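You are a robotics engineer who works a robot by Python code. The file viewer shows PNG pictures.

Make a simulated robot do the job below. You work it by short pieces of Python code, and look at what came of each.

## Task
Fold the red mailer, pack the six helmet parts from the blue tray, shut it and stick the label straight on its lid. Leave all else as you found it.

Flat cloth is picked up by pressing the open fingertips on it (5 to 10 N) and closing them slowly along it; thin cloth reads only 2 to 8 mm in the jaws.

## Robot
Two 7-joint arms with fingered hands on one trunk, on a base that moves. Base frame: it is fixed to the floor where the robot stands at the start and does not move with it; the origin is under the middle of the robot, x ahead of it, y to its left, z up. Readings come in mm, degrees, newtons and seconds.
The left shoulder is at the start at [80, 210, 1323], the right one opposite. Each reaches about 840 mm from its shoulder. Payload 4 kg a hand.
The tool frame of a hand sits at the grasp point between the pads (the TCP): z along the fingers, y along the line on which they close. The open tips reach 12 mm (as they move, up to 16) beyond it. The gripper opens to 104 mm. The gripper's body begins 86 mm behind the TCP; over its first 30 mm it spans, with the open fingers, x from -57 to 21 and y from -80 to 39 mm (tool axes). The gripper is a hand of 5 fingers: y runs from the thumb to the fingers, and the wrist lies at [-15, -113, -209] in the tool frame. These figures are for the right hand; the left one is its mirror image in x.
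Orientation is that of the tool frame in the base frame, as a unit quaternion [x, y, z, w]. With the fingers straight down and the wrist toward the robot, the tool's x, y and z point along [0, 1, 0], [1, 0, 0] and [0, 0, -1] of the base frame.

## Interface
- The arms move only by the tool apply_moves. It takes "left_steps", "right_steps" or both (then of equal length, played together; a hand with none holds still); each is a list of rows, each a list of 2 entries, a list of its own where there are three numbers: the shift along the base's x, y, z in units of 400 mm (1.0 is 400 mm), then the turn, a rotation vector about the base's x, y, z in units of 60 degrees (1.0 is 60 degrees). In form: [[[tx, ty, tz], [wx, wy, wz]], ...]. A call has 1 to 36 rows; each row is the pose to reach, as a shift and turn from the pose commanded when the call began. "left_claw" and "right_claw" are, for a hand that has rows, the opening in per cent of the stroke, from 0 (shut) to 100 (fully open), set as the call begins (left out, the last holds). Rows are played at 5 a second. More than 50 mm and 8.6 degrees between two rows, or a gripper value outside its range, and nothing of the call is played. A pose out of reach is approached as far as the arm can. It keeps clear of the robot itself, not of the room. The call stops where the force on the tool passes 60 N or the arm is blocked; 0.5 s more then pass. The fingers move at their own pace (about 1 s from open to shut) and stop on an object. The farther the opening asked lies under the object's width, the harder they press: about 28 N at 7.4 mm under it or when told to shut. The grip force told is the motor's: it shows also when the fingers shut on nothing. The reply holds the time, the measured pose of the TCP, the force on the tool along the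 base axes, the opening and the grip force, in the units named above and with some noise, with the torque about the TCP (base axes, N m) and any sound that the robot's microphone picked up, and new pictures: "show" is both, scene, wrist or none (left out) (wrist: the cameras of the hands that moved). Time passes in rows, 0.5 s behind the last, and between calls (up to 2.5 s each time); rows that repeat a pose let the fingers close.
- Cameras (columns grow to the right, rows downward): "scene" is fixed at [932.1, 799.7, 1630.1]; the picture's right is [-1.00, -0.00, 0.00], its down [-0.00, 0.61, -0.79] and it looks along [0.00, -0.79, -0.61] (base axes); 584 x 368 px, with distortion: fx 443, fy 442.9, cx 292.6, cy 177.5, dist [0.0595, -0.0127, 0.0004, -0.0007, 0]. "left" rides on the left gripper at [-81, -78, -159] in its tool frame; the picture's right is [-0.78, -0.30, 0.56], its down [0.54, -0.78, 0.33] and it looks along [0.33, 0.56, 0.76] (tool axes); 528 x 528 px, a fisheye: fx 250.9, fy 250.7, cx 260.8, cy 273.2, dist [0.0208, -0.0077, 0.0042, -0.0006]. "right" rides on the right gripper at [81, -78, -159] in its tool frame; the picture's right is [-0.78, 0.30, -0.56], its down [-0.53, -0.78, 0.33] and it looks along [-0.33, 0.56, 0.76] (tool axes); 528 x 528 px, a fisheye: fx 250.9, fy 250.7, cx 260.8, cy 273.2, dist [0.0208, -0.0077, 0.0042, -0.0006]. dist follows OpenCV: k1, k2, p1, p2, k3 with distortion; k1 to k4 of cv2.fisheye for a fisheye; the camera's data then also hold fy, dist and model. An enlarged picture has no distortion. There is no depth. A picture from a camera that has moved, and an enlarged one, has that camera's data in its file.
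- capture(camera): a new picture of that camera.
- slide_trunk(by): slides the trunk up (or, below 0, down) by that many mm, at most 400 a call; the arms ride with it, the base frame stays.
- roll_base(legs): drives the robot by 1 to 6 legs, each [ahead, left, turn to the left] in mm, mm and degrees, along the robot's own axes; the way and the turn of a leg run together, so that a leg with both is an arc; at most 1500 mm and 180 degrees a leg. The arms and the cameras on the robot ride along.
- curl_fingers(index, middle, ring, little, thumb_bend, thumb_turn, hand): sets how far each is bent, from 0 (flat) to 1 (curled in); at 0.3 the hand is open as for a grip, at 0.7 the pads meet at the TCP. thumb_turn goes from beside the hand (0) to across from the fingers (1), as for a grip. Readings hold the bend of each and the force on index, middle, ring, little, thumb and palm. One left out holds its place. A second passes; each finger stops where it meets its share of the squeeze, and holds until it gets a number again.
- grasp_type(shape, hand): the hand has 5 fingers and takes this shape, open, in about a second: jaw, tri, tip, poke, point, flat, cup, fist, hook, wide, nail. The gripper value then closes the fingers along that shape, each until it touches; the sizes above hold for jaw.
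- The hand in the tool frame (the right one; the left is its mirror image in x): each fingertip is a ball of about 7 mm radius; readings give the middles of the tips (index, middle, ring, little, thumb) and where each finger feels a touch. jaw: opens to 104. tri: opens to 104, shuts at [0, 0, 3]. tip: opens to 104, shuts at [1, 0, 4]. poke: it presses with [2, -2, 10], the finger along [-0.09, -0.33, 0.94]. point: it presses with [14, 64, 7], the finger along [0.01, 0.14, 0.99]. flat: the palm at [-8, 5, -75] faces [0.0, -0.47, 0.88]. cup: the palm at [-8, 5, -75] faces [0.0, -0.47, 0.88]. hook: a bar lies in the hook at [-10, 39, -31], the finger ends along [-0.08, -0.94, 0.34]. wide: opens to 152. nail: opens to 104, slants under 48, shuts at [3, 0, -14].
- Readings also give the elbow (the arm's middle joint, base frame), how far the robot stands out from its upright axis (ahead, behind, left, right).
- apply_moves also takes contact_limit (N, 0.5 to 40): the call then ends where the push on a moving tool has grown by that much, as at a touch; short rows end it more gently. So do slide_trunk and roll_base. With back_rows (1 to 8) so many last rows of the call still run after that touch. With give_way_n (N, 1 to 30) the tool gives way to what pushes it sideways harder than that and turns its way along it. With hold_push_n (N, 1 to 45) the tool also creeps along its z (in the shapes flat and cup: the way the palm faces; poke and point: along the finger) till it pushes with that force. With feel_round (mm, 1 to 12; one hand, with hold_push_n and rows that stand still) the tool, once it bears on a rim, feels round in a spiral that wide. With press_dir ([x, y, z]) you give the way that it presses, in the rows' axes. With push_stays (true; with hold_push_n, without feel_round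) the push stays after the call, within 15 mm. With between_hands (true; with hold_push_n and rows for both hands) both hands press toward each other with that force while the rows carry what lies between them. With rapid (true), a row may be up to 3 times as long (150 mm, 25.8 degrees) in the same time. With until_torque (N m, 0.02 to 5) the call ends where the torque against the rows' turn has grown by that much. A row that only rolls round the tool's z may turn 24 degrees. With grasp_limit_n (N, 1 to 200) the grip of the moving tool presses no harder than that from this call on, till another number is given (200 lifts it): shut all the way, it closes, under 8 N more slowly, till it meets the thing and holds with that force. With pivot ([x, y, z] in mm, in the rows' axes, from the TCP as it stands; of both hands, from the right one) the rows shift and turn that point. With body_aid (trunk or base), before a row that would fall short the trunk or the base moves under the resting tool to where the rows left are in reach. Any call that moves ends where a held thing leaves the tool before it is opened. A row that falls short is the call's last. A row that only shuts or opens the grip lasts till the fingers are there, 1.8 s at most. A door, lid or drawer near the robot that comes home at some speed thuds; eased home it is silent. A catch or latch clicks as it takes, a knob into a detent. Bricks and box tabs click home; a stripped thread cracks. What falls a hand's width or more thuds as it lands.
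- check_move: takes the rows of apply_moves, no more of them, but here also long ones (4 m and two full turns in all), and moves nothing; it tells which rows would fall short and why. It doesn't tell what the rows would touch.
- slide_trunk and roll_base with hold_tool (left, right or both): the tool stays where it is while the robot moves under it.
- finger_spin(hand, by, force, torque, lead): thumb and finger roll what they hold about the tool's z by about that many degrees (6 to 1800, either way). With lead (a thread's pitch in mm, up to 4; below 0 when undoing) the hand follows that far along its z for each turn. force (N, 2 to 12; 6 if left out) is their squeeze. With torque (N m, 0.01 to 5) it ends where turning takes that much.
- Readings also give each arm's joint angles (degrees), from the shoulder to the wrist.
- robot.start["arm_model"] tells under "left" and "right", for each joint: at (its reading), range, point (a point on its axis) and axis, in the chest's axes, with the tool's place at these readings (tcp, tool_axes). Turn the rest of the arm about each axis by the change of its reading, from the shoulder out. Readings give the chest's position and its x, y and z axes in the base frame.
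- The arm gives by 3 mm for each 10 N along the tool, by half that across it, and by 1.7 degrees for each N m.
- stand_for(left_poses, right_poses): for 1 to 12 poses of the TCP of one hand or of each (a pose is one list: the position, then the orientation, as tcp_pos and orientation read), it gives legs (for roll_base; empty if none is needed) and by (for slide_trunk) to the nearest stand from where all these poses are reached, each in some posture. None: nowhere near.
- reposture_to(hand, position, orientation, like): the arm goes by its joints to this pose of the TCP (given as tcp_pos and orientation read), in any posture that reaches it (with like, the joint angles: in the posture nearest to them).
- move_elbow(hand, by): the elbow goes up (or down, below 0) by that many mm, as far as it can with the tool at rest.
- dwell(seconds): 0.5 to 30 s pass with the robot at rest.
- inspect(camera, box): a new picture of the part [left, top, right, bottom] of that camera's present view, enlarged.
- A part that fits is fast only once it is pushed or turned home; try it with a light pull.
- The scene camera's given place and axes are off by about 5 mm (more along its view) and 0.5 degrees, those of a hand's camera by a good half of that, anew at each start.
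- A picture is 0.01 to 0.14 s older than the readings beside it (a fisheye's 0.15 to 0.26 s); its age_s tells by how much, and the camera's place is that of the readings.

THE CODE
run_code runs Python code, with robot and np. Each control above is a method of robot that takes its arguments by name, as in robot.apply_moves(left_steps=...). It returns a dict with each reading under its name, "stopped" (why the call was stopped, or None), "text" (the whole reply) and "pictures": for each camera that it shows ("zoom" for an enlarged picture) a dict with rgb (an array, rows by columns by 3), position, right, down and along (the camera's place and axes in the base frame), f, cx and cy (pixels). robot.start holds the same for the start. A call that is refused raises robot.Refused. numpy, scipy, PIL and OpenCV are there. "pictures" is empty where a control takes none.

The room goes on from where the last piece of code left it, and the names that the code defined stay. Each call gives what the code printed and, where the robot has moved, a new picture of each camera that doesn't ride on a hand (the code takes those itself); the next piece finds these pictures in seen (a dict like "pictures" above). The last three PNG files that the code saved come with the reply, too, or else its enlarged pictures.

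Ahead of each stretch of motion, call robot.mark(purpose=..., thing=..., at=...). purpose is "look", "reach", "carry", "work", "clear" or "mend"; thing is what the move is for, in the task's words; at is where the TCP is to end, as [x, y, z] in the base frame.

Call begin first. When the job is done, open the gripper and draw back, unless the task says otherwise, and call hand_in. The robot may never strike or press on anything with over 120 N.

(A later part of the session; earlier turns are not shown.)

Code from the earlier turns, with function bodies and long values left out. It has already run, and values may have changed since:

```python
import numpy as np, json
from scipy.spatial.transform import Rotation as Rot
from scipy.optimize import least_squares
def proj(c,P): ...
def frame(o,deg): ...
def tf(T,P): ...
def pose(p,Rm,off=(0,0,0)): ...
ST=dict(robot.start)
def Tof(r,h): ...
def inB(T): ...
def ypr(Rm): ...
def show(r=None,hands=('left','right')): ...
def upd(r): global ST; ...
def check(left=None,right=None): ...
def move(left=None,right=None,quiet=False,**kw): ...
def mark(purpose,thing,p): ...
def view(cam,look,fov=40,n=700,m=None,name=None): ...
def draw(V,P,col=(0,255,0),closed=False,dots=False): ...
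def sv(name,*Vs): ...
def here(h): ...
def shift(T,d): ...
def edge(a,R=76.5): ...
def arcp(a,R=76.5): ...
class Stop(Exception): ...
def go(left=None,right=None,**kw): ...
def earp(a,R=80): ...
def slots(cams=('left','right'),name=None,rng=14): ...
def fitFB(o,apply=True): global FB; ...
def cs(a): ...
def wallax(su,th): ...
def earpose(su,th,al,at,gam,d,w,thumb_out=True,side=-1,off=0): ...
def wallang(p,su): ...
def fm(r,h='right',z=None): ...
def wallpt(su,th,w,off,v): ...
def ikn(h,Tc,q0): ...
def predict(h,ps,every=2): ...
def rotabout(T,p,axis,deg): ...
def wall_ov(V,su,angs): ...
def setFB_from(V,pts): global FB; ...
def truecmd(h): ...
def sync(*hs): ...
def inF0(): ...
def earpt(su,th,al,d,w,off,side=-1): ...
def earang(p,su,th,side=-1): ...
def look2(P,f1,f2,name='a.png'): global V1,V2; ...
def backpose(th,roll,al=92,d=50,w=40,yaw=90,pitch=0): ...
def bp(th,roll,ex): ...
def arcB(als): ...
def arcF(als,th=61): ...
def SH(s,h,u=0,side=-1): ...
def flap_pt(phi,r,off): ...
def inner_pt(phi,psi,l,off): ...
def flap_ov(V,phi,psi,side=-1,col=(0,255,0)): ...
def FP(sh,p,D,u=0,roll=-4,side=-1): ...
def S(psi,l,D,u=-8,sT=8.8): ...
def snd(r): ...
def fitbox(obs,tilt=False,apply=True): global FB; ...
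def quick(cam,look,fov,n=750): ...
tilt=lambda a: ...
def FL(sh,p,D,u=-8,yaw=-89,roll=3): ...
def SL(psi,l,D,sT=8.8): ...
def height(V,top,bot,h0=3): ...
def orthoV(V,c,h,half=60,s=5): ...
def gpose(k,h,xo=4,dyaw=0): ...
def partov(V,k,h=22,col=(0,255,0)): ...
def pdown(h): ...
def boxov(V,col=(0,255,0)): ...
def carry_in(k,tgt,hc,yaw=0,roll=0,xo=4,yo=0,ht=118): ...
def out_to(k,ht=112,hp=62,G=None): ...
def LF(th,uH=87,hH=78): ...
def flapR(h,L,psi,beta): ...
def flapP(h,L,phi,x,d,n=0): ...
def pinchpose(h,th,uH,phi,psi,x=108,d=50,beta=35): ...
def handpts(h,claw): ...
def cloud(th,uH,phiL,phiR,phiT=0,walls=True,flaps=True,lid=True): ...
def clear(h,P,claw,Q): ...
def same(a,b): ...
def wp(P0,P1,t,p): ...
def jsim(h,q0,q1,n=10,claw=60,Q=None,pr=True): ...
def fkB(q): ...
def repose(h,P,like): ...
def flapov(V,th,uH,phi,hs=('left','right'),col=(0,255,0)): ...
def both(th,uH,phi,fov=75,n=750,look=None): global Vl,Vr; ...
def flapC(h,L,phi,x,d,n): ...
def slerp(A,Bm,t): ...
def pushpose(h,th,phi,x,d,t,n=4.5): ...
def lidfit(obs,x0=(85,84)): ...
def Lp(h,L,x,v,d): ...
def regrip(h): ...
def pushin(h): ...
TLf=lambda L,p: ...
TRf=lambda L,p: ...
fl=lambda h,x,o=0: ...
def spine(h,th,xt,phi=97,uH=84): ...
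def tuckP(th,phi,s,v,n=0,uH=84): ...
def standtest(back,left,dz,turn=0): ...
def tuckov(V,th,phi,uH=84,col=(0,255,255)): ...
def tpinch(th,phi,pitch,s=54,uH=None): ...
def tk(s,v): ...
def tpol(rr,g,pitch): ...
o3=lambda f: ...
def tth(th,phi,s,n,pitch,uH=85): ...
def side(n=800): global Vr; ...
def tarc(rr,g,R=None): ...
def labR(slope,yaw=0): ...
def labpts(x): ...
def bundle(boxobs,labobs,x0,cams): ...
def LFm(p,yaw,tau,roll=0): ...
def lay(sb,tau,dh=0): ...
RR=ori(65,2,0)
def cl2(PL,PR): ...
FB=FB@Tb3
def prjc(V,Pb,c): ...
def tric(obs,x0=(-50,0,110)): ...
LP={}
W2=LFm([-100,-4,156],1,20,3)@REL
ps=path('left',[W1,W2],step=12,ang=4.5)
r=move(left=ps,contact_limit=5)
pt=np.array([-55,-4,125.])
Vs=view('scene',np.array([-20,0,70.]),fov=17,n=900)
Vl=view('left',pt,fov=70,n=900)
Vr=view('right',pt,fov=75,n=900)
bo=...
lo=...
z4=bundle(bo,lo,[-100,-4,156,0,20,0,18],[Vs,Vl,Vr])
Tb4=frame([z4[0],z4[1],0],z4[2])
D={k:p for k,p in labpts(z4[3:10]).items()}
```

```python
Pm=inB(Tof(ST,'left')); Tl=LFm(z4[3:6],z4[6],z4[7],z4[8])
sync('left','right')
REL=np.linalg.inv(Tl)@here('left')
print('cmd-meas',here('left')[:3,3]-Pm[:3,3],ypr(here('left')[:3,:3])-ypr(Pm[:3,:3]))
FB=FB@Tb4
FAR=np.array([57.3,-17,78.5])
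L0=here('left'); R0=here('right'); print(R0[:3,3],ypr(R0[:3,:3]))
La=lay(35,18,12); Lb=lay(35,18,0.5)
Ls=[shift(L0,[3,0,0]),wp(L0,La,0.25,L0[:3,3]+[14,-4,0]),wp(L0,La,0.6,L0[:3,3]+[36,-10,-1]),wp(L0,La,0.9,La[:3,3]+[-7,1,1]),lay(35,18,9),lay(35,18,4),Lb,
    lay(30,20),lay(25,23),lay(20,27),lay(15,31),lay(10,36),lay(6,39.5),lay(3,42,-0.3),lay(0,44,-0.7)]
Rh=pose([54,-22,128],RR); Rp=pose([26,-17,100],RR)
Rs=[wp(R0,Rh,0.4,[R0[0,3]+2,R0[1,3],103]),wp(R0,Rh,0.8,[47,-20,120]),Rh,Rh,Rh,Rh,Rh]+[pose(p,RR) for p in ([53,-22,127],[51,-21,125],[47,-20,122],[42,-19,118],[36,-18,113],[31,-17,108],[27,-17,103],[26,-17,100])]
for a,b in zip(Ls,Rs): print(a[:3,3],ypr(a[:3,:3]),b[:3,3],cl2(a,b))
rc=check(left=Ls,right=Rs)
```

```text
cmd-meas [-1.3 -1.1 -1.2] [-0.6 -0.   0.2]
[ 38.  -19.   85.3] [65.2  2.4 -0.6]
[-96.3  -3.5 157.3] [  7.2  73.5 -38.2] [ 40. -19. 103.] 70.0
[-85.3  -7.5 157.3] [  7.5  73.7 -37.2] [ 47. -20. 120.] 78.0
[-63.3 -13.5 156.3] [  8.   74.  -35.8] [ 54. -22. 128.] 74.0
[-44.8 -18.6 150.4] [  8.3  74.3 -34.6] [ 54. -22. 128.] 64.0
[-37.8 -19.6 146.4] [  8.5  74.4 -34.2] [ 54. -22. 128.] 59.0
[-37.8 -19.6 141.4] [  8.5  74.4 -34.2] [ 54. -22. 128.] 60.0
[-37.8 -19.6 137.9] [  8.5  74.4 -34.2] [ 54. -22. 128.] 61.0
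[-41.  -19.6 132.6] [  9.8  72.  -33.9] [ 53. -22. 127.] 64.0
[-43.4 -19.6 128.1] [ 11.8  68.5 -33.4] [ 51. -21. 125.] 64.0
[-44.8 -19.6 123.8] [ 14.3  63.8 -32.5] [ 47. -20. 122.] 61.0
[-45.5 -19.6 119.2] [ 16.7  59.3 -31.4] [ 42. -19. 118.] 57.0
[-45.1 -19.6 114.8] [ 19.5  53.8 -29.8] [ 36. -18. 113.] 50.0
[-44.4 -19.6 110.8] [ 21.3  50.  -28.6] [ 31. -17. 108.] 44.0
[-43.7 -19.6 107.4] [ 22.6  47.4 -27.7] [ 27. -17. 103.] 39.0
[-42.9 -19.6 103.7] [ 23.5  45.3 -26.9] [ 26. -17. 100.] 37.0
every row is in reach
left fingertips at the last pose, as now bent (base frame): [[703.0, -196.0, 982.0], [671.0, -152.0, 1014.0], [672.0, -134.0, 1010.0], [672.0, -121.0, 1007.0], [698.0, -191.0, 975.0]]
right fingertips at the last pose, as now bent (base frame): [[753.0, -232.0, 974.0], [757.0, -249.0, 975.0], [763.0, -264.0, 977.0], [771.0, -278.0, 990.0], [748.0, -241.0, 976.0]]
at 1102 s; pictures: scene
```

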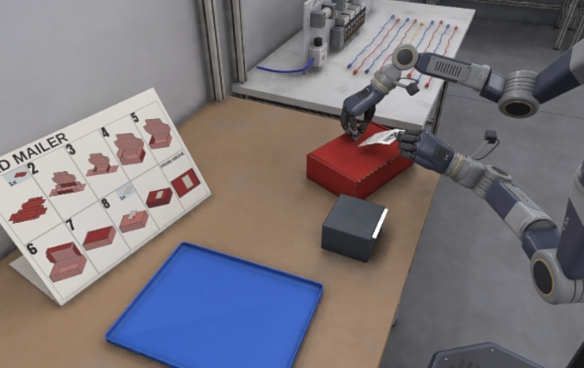

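```python
mark('mend','label',Ls[-1])
r=move(left=Ls,right=Rs); snd(r); print(r['left_fingertips'],r['left_touch'])
```

```text
t 1105.3 stopped: None []
  left tcp [-42.9 -21.3 103.3] ypr [ 23.9  45.4 -26.6] F [-0.6 -0.9  0.6] gap 0.0 grip 11.8 ff [12.7, 0.1, 0.0, 0.0, 12.6, 0.0] q [-86.2, 21.7, 46.4, 69.6, -100.9, -50.9, 117.7]
  right tcp [ 22.6 -17.5  98.6] ypr [64.7  2.   0.3] F [-0.1  0.4  0.2] gap 0.2 grip 9.9 ff [0.0, 0.0, 0.1, 0.0, 0.0, 0.0] q [22.6, 44.1, -41.8, 68.7, 51.2, -70.9, -36.5]
SOUND: []
[[-3.1, 0.7, 3.1], [7.8, -1.8, -58.6], [24.8, -4.2, -66.2], [36.9, -4.9, -71.3], [0.5, -9.0, 2.2]] [[-0.8, -2.8, 2.5], None, None, None, [-1.0, -4.3, 2.0]]
at 1105 s; pictures: scene
```

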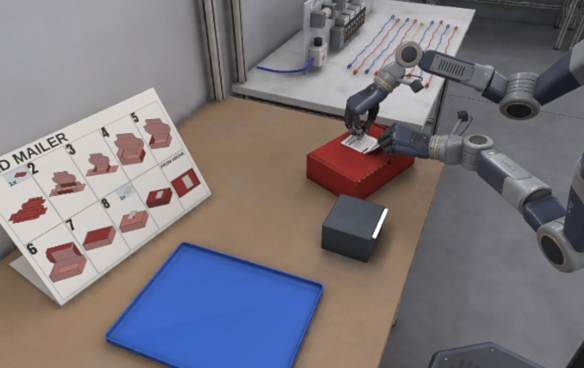

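```python
goal=np.array([[57.3,21.3,78.5],[57.3,-55.3,78.5],[-57.3,-55.3,77],[-57.3,21.3,77]])
pt=np.array([5,-17,85.])
Vs=view('scene',np.array([-10,0,70.]),fov=17,n=900)
Vl=view('left',pt,fov=65,n=900)
Vr=view('right',pt,fov=90,n=900)
for V in (Vs,Vl,Vr): draw(V,goal,closed=True)
sv('a.png',Vs); sv('b.png',Vl); sv('c.png',Vr)
```

```text
at 1105 s; pictures: a.png, b.png, c.png
```

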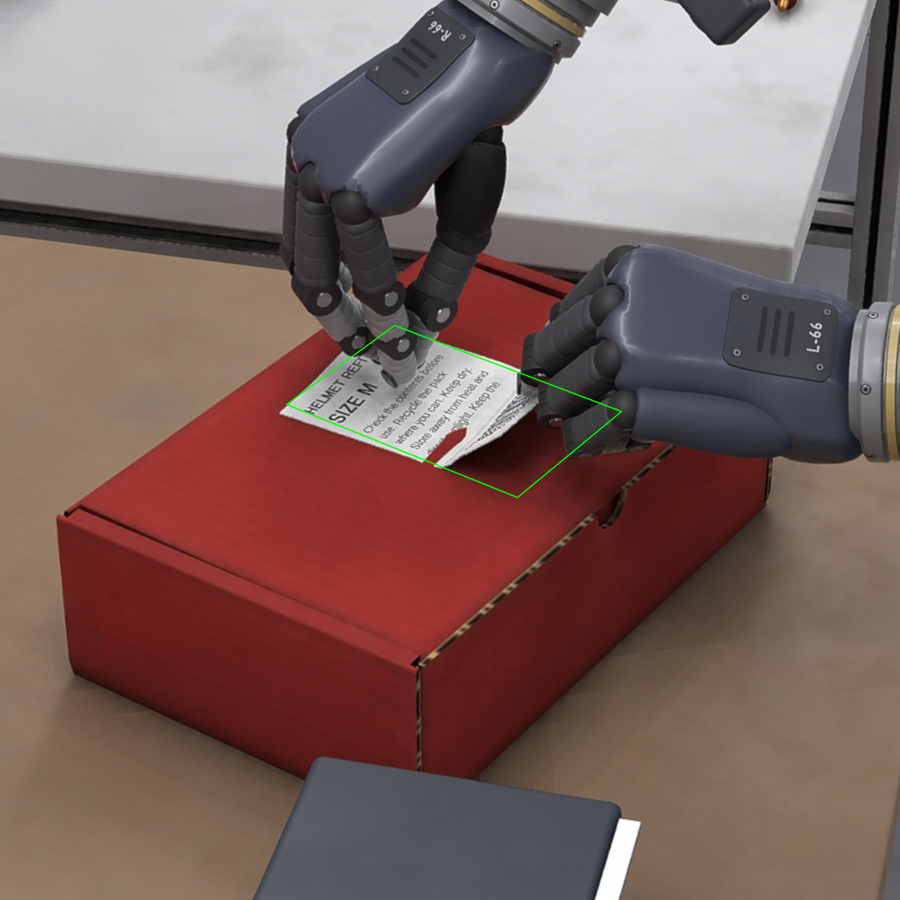

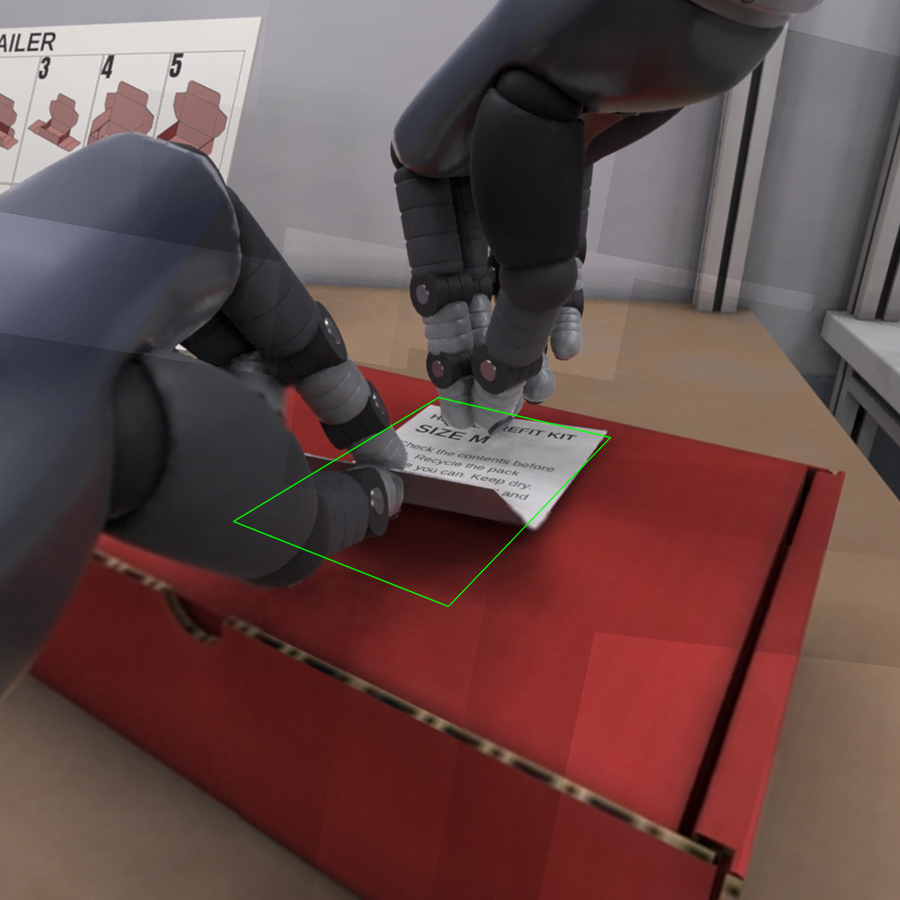

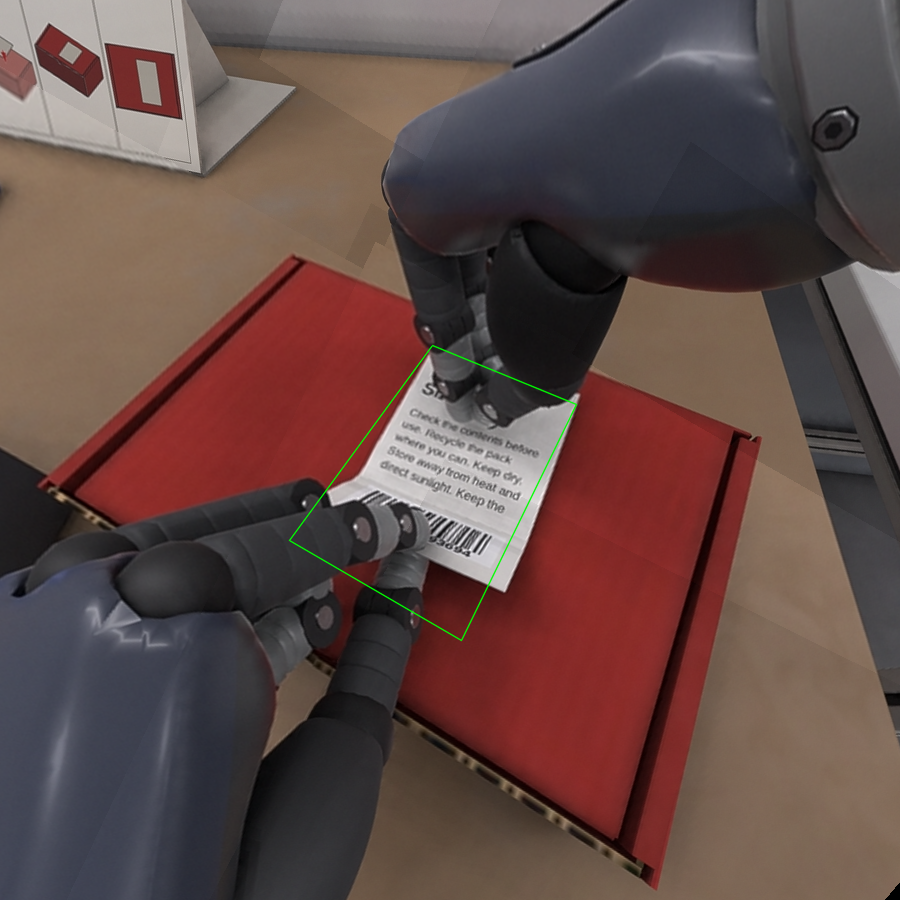

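```python
Vs=view('scene',np.array([-10,0,70.]),fov=17,n=1000)
Vl=view('left',np.array([5,-30,85.]),fov=60,n=1000)
Vr=view('right',np.array([-5,-17,80.]),fov=85,n=1000)
sv('a.png',Vs); sv('b.png',Vl); sv('c.png',Vr)
```

```text
at 1105 s; pictures: a.png, b.png, c.png
```

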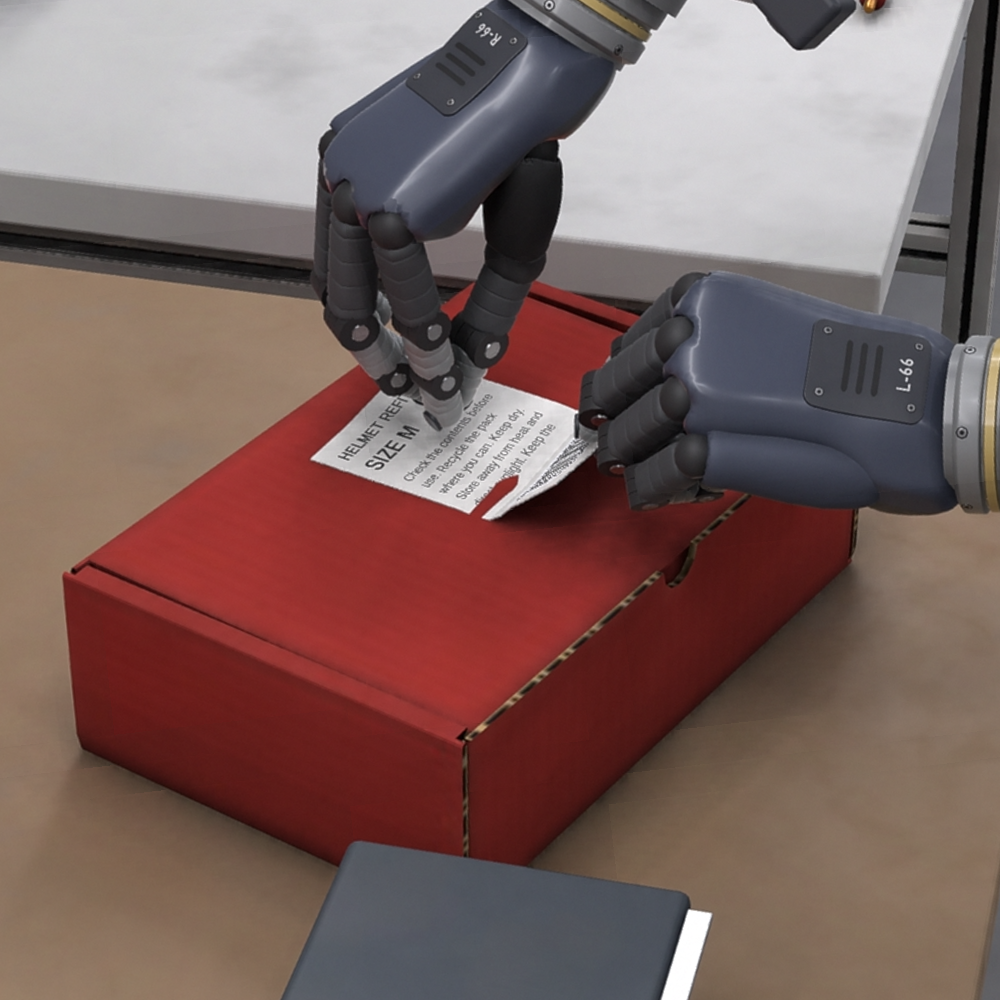

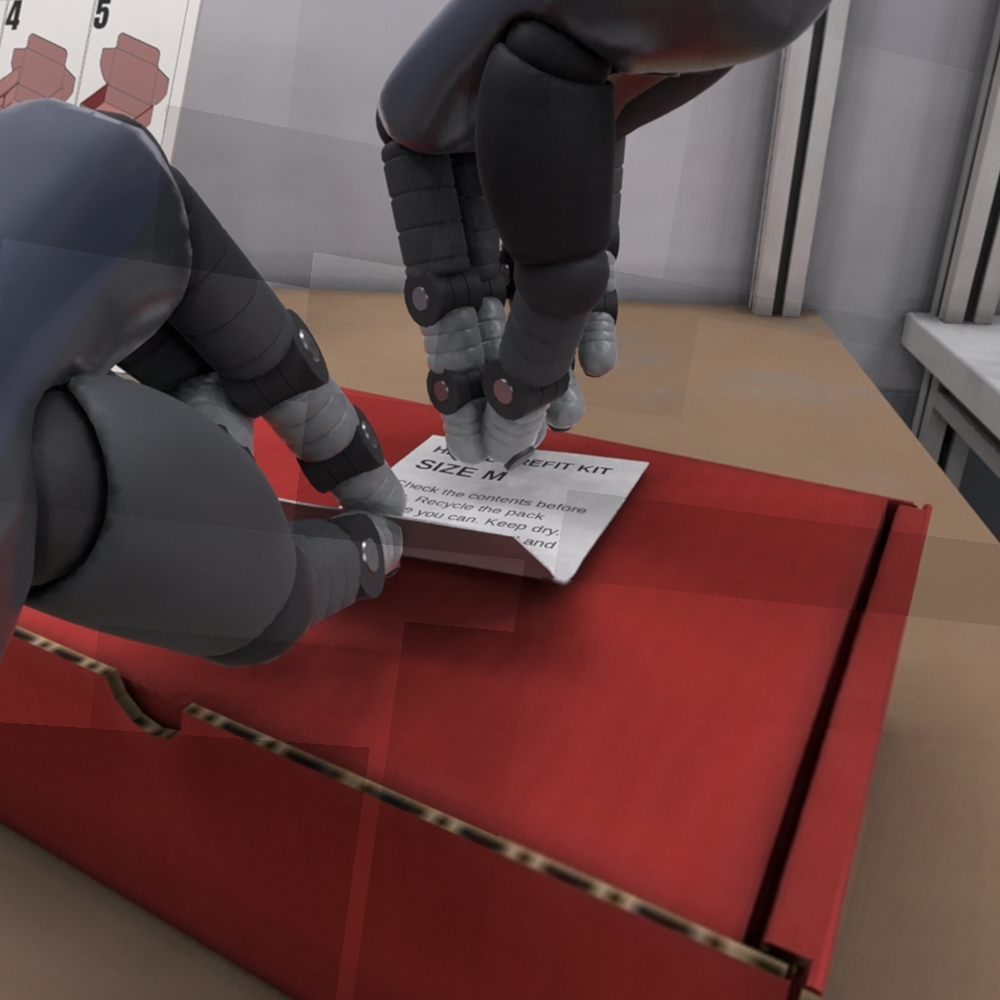

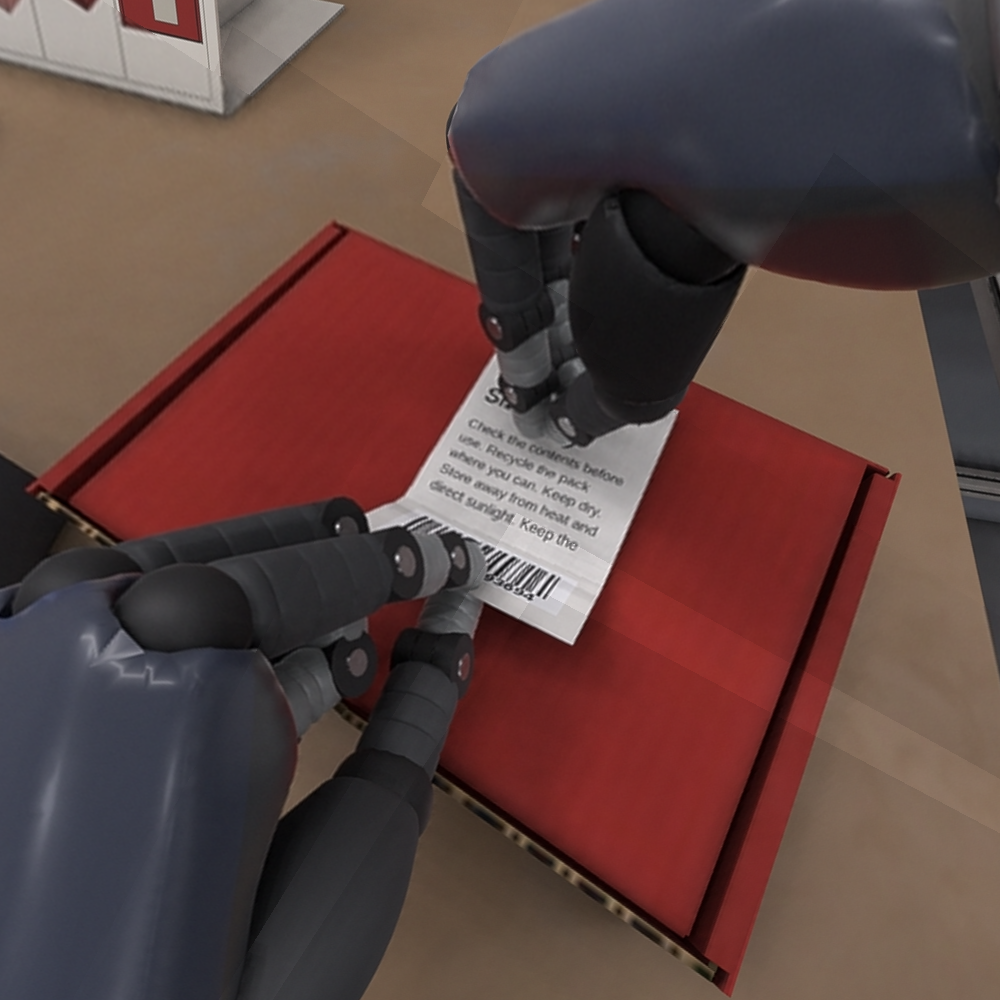

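```python
def bundle2(boxobs,ptobs,cams,x0):
    ids={id(V):i for i,V in enumerate(cams)}; names=list(x0)
    def prj(V,Wp,c):
        i=ids[id(V)]; Rr=Rot.from_rotvec(np.radians(c[6*i:6*i+3])).as_matrix(); Wc=V['position']+Rr@(Wp-V['position']-c[6*i+3:6*i+6]); return proj(V,Wc)[0],np.linalg.norm(Wp-V['position'])/V['f']
    n=len(names)
    def res(z):
        Tb=FB@frame([z[0],z[1],0],z[2]); c=z[3+3*n:]; out=[]
        for V,P,px in boxobs: p,s=prj(V,tf(Tb,np.array(P,float)),c); out+=list((p-px)*s/1.2)
        for V,nm,px in ptobs: j=names.index(nm); p,s=prj(V,tf(Tb,z[3+3*j:6+3*j]),c); out+=list((p-px)*s/0.7)
        for j,nm in enumerate(names): out+=list((z[3+3*j:6+3*j]-x0[nm])/60)
        for i in range(len(cams)): out+=list(c[6*i:6*i+3]/0.5)+list(c[6*i+3:6*i+6]/2.5)
        return np.array(out)
    s=least_squares(res,np.r_[0,0,0,np.concatenate([x0[k] for k in names]),np.zeros(6*len(cams))]); z=s.x
    print('box',z[:3].round(1),'rms',np.sqrt(np.mean(s.fun**2)).round(2),'cams',z[3+3*n:].round(1))
    Pn={nm:z[3+3*j:6+3*j] for j,nm in enumerate(names)}
    for k,p in Pn.items(): print(k,p.round(1))
    return z,Pn
bo=[(Vs,(85,132.5,79),(63,574)),(Vs,(84,132.5,0),(80,749)),(Vs,(-87,132.5,79),(461,740)),(Vs,(-85.5,-132.5,0),(851,561)),
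    (Vl,(85,-132.5,79),(932,505)),
    (Vr,(-87,132.5,79),(26,490)),(Vr,(85,132.5,79),(333,221)),(Vr,(85,-132.5,79),(901,474)),(Vr,(-87,-132.5,79),(732,997))]
po=[(Vs,'farL',(310,459)),(Vl,'farL',(432,435)),(Vl,'farR',(649,462)),(Vr,'farR',(678,410)),(Vl,'nearR',(513,536)),(Vr,'nearR',(573,644)),(Vl,'hR',(565,583)),(Vr,'hR',(603,588)),(Vs,'hL',(490,519)),(Vr,'hL',(403,498))]
z5,Pn=bundle2(bo,po,[Vs,Vl,Vr],{'farL':np.array([57,21,79.]),'farR':np.array([57,-55,79.]),'nearR':np.array([-47,-55,103.]),'hR':np.array([-21,-55,80.]),'hL':np.array([-21,21,79.])})
ang=lambda a,b: np.degrees(np.arctan2((Pn[b]-Pn[a])[1],(Pn[b]-Pn[a])[0]))
print('far edge',ang('farR','farL')-90,'hinge',ang('hR','hL')-90,'left',ang('hL','farL'),'right',ang('hR','farR'))
print(np.linalg.norm(Pn['farL']-Pn['farR']),np.linalg.norm(Pn['hL']-Pn['hR']),np.linalg.norm(Pn['hL']-Pn['farL']),np.linalg.norm(Pn['hR']-Pn['farR']))
```

```text
box [-2.  -0.9 -0.2] rms 0.3 cams [ 0.1  0.1  0.2 -0.4 -0.1 -0.1  0.4  0.2  0.1  0.2 -1.2  1.9  0.1  0.3  0.2  0.2  1.2  2.9]
farL [58.8 24.2 78.2]
farR [ 65.7 -52.2  82.1]
nearR [-39.4 -59.8 108. ]
hR [-12.1 -59.6  82.1]
hL [-17.5  17.   76.4]
far edge 5.143996680376219 hinge 4.089610162059387 left 5.418553167489759 right 5.429165175367548
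76.87122856102141 77.011079895151 76.7257002040285 78.11985446621954
at 1105 s; pictures: none, as the robot has not moved
```

```python
for i in range(3):
    r=upd(robot.dwell(seconds=1.0)); print(r['time'],r['left_fingertips'][0],r['left_fingertips'][4],r['left_touch'][0],r['left_touch'][4],r['left_finger forces'],FB[:3,:3].T@np.array(r['left_ft_force']))
```

```text
1106.3 [-3.1, 0.7, 3.1] [0.5, -9.0, 2.2] [-0.9, -3.0, 1.9] [-1.7, -4.0, 2.5] [12.6, 0.0, 0.0, 0.1, 12.7, 0.0] [ 0.4 -0.4 -0.1]
1107.3 [-3.1, 0.7, 3.1] [0.5, -9.0, 2.2] [-1.1, -3.2, 1.6] [-0.7, -4.1, 3.0] [12.7, 0.0, 0.0, 0.1, 12.6, 0.0] [-0.8 -0.6 -1.1]
1108.3 [-3.1, 0.7, 3.1] [0.5, -9.0, 2.2] [-1.1, -3.0, 2.0] [-1.6, -4.1, 3.5] [12.6, 0.1, 0.0, 0.0, 12.6, 0.0] [-0.8 -0.2  1.1]
at 1108 s; pictures: scene
```

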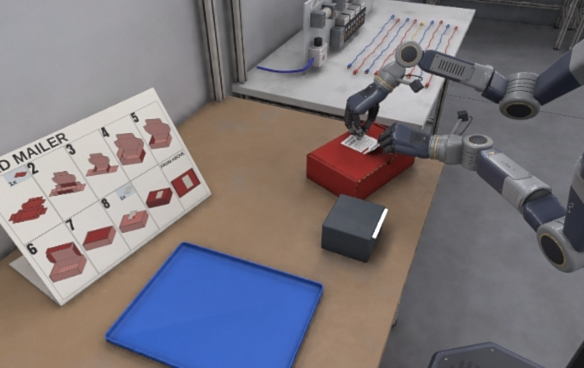

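```python
FB=FB@frame([z5[0],z5[1],0],z5[2])
L0=here('left'); c=np.array([24,-17.6,79.2])
def corr(t,d):
    M=np.eye(4); M[:3,:3]=Rot.from_euler('ZX',[-5.2*t,4.6*t],degrees=True).as_matrix(); M[:3,3]=c-M[:3,:3]@c+np.array(d,float); return M@L0
Ls=[corr(0.15,[-0.5,0,2]),corr(0.45,[-1.5,0,2.5]),corr(0.8,[-2.5,0,2]),corr(1,[-3,0,0.8]),corr(1,[-3,0,-0.3])]
print(L0[:3,3],Ls[-1][:3,3],ypr(Ls[-1][:3,:3]),cl2(Ls[-1],here('right')))
mark('mend','label',Ls[-1])
r=move(left=Ls); snd(r); print(r['left_fingertips'],r['left_touch'])
```

```text
[-40.8 -18.9 103.7] [-43.9 -14.9 103.2] [ 17.7  47.3 -22.7] 41.0
t 1110.0 stopped: None []
  left tcp [-43.3 -15.3 103.3] ypr [ 18.1  47.3 -22.4] F [ 0.3  1.1 -0.6] gap 0.0 grip 12.2 ff [12.2, 0.0, 0.0, 0.0, 12.1, 0.1] q [-86.7, 17.1, 45.7, 73.2, -99.5, -46.2, 114.0]
SOUND: []
[[-3.1, 0.7, 3.1], [7.8, -1.8, -58.6], [24.8, -4.2, -66.2], [36.9, -4.9, -71.3], [0.5, -9.0, 2.2]] [[-0.7, -3.0, 3.7], None, None, None, [-0.5, -3.8, 2.2]]
at 1110 s; pictures: scene
```

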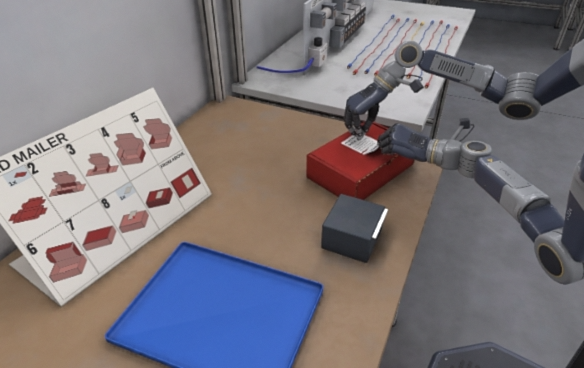

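```python
Vs=view('scene',np.array([-10,0,70.]),fov=17,n=1000)
Vl=view('left',np.array([5,-30,85.]),fov=60,n=1000)
Vr=view('right',np.array([-5,-17,80.]),fov=85,n=1000)
sv('a.png',Vs); sv('b.png',Vl); sv('c.png',Vr)
```

```text
at 1110 s; pictures: a.png, b.png, c.png
```

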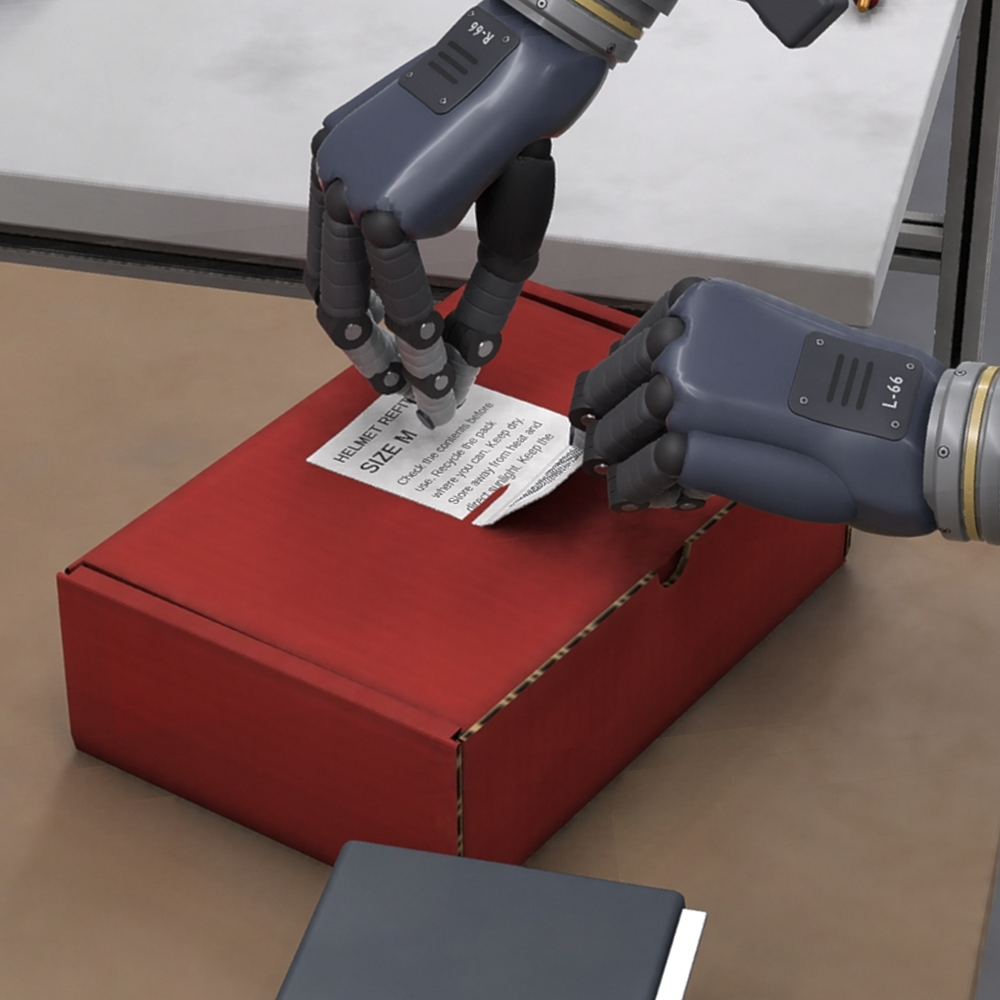

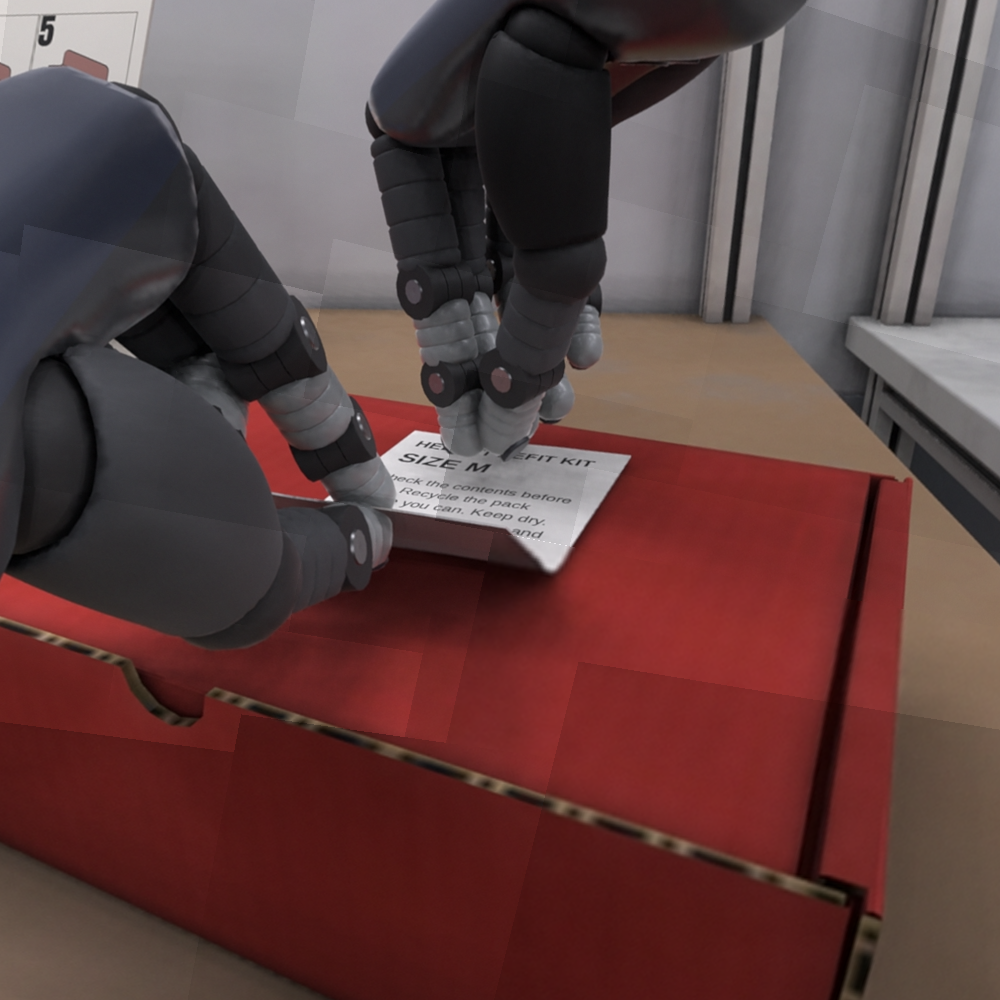

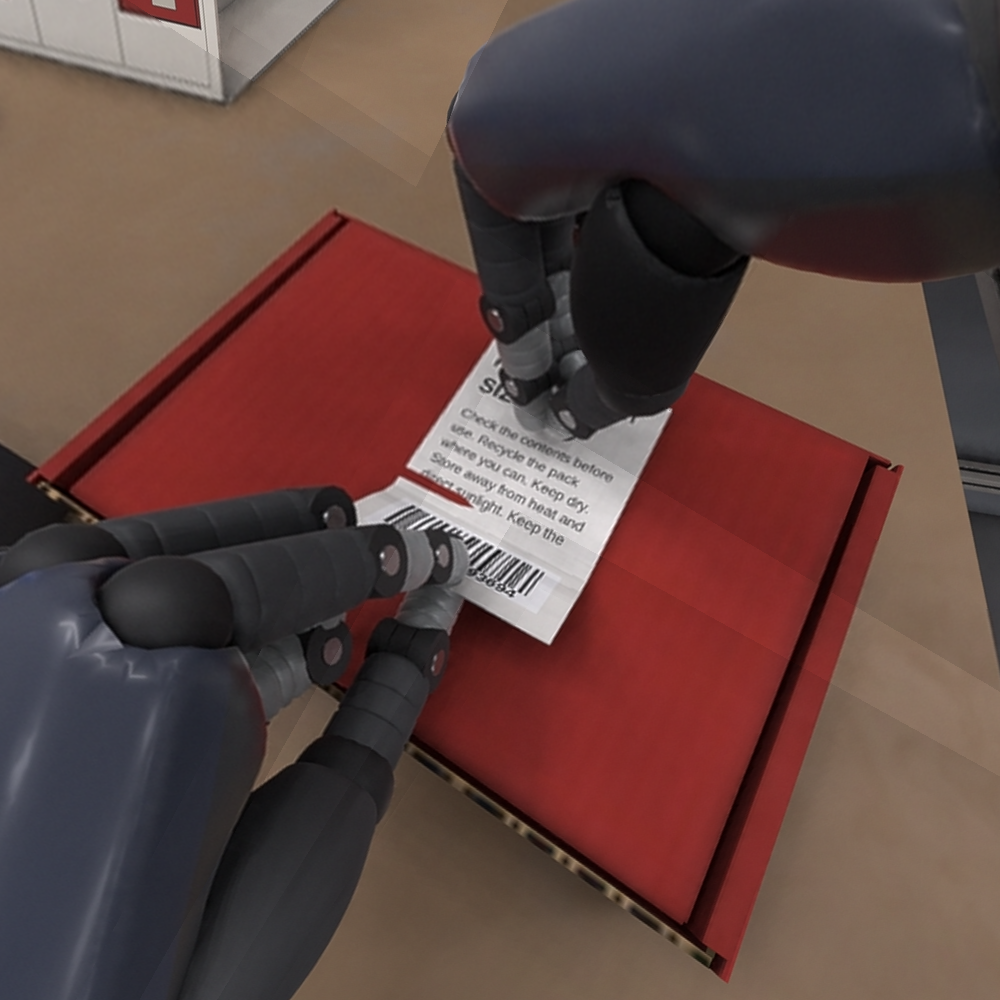

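```python
bo=[(Vs,(85,132.5,79),(57,574)),(Vs,(84,132.5,0),(74,749)),(Vs,(-87,132.5,79),(455,740)),(Vs,(-85.5,-132.5,0),(845,561)),
    (Vl,(85,-132.5,79),(912,482)),(Vl,(-87,-132.5,79),(883,918)),
    (Vr,(-87,132.5,79),(26,479)),(Vr,(85,132.5,79),(335,209)),(Vr,(85,-132.5,79),(904,466)),(Vr,(-87,-132.5,79),(727,982))]
po=[(Vs,'farL',(305,461)),(Vl,'farL',(415,431)),(Vl,'farR',(632,454)),(Vr,'farR',(672,408)),(Vl,'nearR',(505,529)),(Vr,'nearR',(552,644)),(Vl,'hR',(556,572)),(Vr,'hR',(586,581)),(Vs,'hL',(481,526)),(Vr,'hL',(397,481))]
z6,Pn=bundle2(bo,po,[Vs,Vl,Vr],{'farL':np.array([57,21,79.]),'farR':np.array([57,-55,79.]),'nearR':np.array([-47,-55,103.]),'hR':np.array([-21,-55,80.]),'hL':np.array([-21,21,79.])})
print('far edge',ang('farR','farL')-90,'hinge',ang('hR','hL')-90,'left',ang('hL','farL'),'right',ang('hR','farR'))
print(np.linalg.norm(Pn['farL']-Pn['farR']),np.linalg.norm(Pn['hL']-Pn['hR']),np.linalg.norm(Pn['hL']-Pn['farL']),np.linalg.norm(Pn['hR']-Pn['farR']))
```

```text
box [ 0.9  0.  -0.1] rms 0.33 cams [ 0.1  0.   0.1 -0.2 -0.2  0.   0.2 -0.   0.   0.4 -1.1  0.3  0.2  0.2  0.1 -0.3  1.3  2. ]
farL [57.8 25.9 79.1]
farR [ 60.5 -51.1  82.6]
nearR [-44.3 -55.8 104.2]
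hR [-14.9 -55.3  79.3]
hL [-17.4  20.6  76.2]
far edge 2.0659565528505226 hinge 1.9025264254519243 left 4.058603184920026 right 3.1777179155071464
77.14366634841954 75.97042896391528 75.44837674130108 75.65200268883265
at 1110 s; pictures: none, as the robot has not moved
```

```python
L0=here('left'); c=np.array([58,24,79.])
def corr(t,d):
    M=np.eye(4); M[:3,:3]=Rot.from_euler('Z',-3.0*t,degrees=True).as_matrix(); M[:3,3]=c-M[:3,:3]@c+np.array(d,float)
    Q=M@L0; Q[:3,:3]=Rot.from_euler('X',2.0*t,degrees=True).as_matrix()@Q[:3,:3]; return Q
Ls=[corr(0.25,[0,0,1]),corr(0.6,[0,0,1.2]),corr(0.9,[0,-0.3,1]),corr(1,[0,-0.5,0.6])]
print(L0[:3,3],Ls[-1][:3,3],ypr(Ls[-1][:3,:3]),cl2(Ls[-1],here('right')))
mark('mend','label',Ls[-1])
r=move(left=Ls); snd(r); print(r['left_fingertips'],r['left_touch'])
```

```text
[-43.9 -14.9 103.2] [-45.8 -10.1 103.8] [ 14.5  47.9 -20.7] 45.0
t 1111.3 stopped: None []
  left tcp [-45.5 -10.6 104. ] ypr [ 14.8  48.2 -20.6] F [-1.  -0.4 -0.4] gap 0.0 grip 11.6 ff [12.1, 0.0, 0.0, 0.0, 12.1, 0.0] q [-86.9, 14.2, 45.6, 75.7, -98.0, -43.2, 112.0]
SOUND: []
[[-3.1, 0.7, 3.1], [7.8, -1.8, -58.6], [24.8, -4.2, -66.2], [36.9, -4.9, -71.3], [0.7, -9.0, 2.4]] [[-1.3, -3.3, 3.0], None, None, None, [-2.5, -4.6, 2.1]]
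at 1111 s; pictures: scene
```

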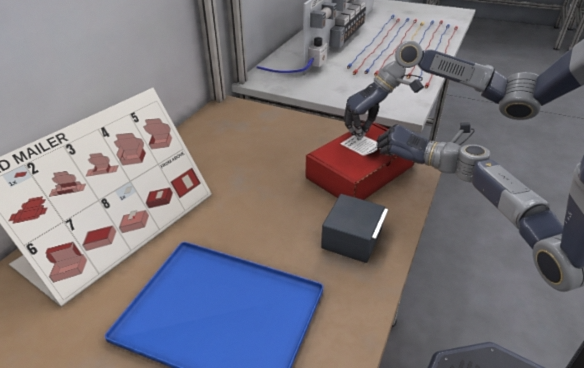

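```python
Vs=view('scene',np.array([-10,0,70.]),fov=17,n=1000)
Vl=view('left',np.array([5,-30,85.]),fov=60,n=1000)
Vr=view('right',np.array([-5,-17,80.]),fov=85,n=1000)
sv('a.png',Vs); sv('b.png',Vl); sv('c.png',Vr)
```

```text
at 1111 s; pictures: a.png, b.png, c.png
```

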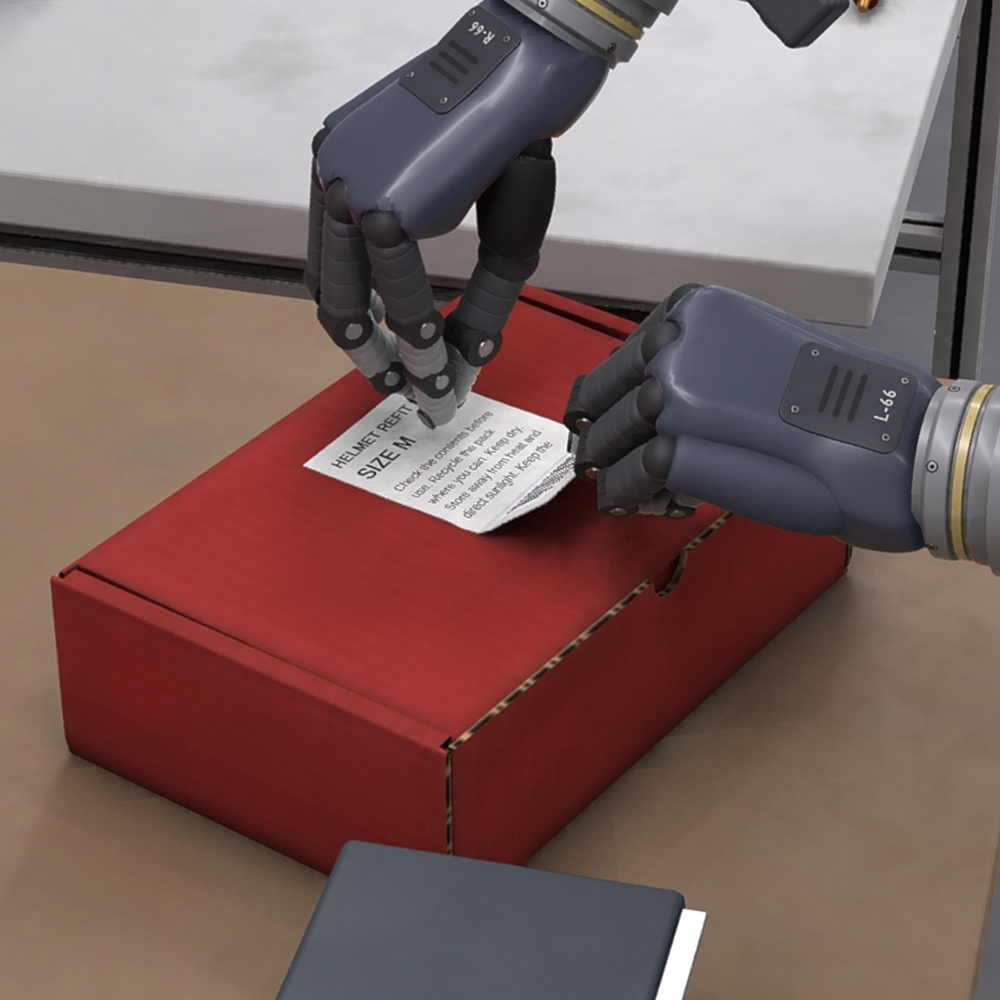

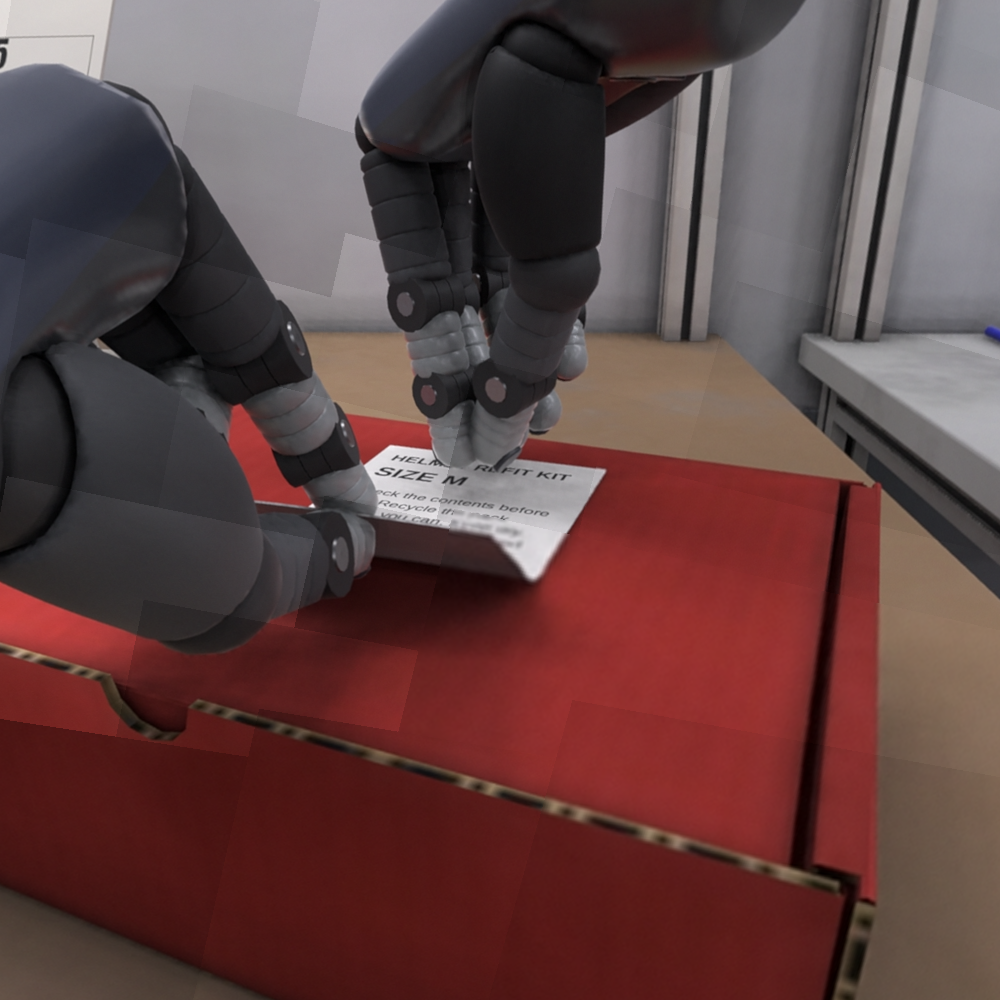

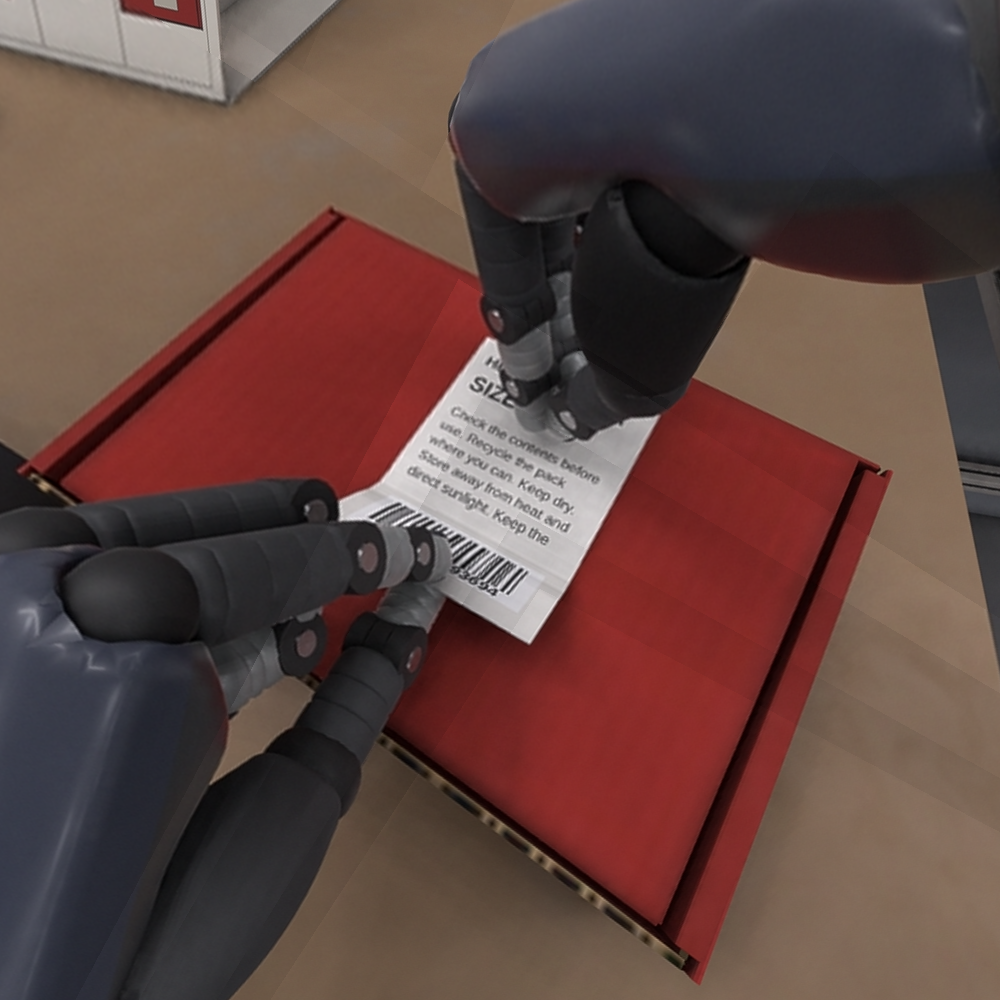

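```python
bo=[(Vs,(85,132.5,79),(51,578)),(Vs,(84,132.5,0),(69,752)),(Vs,(-87,132.5,79),(445,749)),(Vs,(-85.5,-132.5,0),(846,570)),
    (Vl,(85,-132.5,79),(881,486)),(Vl,(-87,-132.5,79),(876,902)),
    (Vr,(-87,132.5,79),(17,470)),(Vr,(85,132.5,79),(331,206)),(Vr,(85,-132.5,79),(891,471)),(Vr,(-87,-132.5,79),(698,984))]
po=[(Vs,'farL',(302,465)),(Vl,'farL',(388,446)),(Vr,'farL',(488,337)),(Vl,'farR',(607,469)),(Vr,'farR',(662,412)),(Vl,'nearR',(489,535)),(Vr,'nearR',(529,643)),(Vl,'hR',(535,581)),(Vr,'hR',(570,583)),(Vs,'hL',(479,534)),(Vr,'hL',(380,482))]
z7,Pn=bundle2(bo,po,[Vs,Vl,Vr],{'farL':np.array([57,21,79.]),'farR':np.array([57,-55,79.]),'nearR':np.array([-47,-55,103.]),'hR':np.array([-21,-55,80.]),'hL':np.array([-21,21,79.])})
print('far edge',ang('farR','farL')-90,'hinge',ang('hR','hL')-90,'left',ang('hL','farL'),'right',ang('hR','farR'))
print(np.linalg.norm(Pn['farL']-Pn['farR']),np.linalg.norm(Pn['hL']-Pn['hR']),np.linalg.norm(Pn['hL']-Pn['farL']),np.linalg.norm(Pn['hR']-Pn['farR']))
```

```text
box [-2.5  4.4 -0.9] rms 0.3 cams [ 0.1  0.   0.1 -0.3 -0.1  0.2  0.3  0.1  0.2  1.2 -2.   0.7  0.2  0.1 -0.  -0.9  2.1  2.4]
farL [58.1 25.2 78.5]
farR [ 61.9 -51.7  80.2]
nearR [-43.8 -55.9 102.9]
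hR [-15.  -55.6  78.3]
hL [-19.1  21.1  76.1]
far edge 2.8450351983846502 hinge 3.0647796444791027 left 3.0632690092944843 right 2.9204971341040236
77.03690805896447 76.85840148375173 77.30788464428728 76.9974244231194
at 1111 s; pictures: none, as the robot has not moved
```

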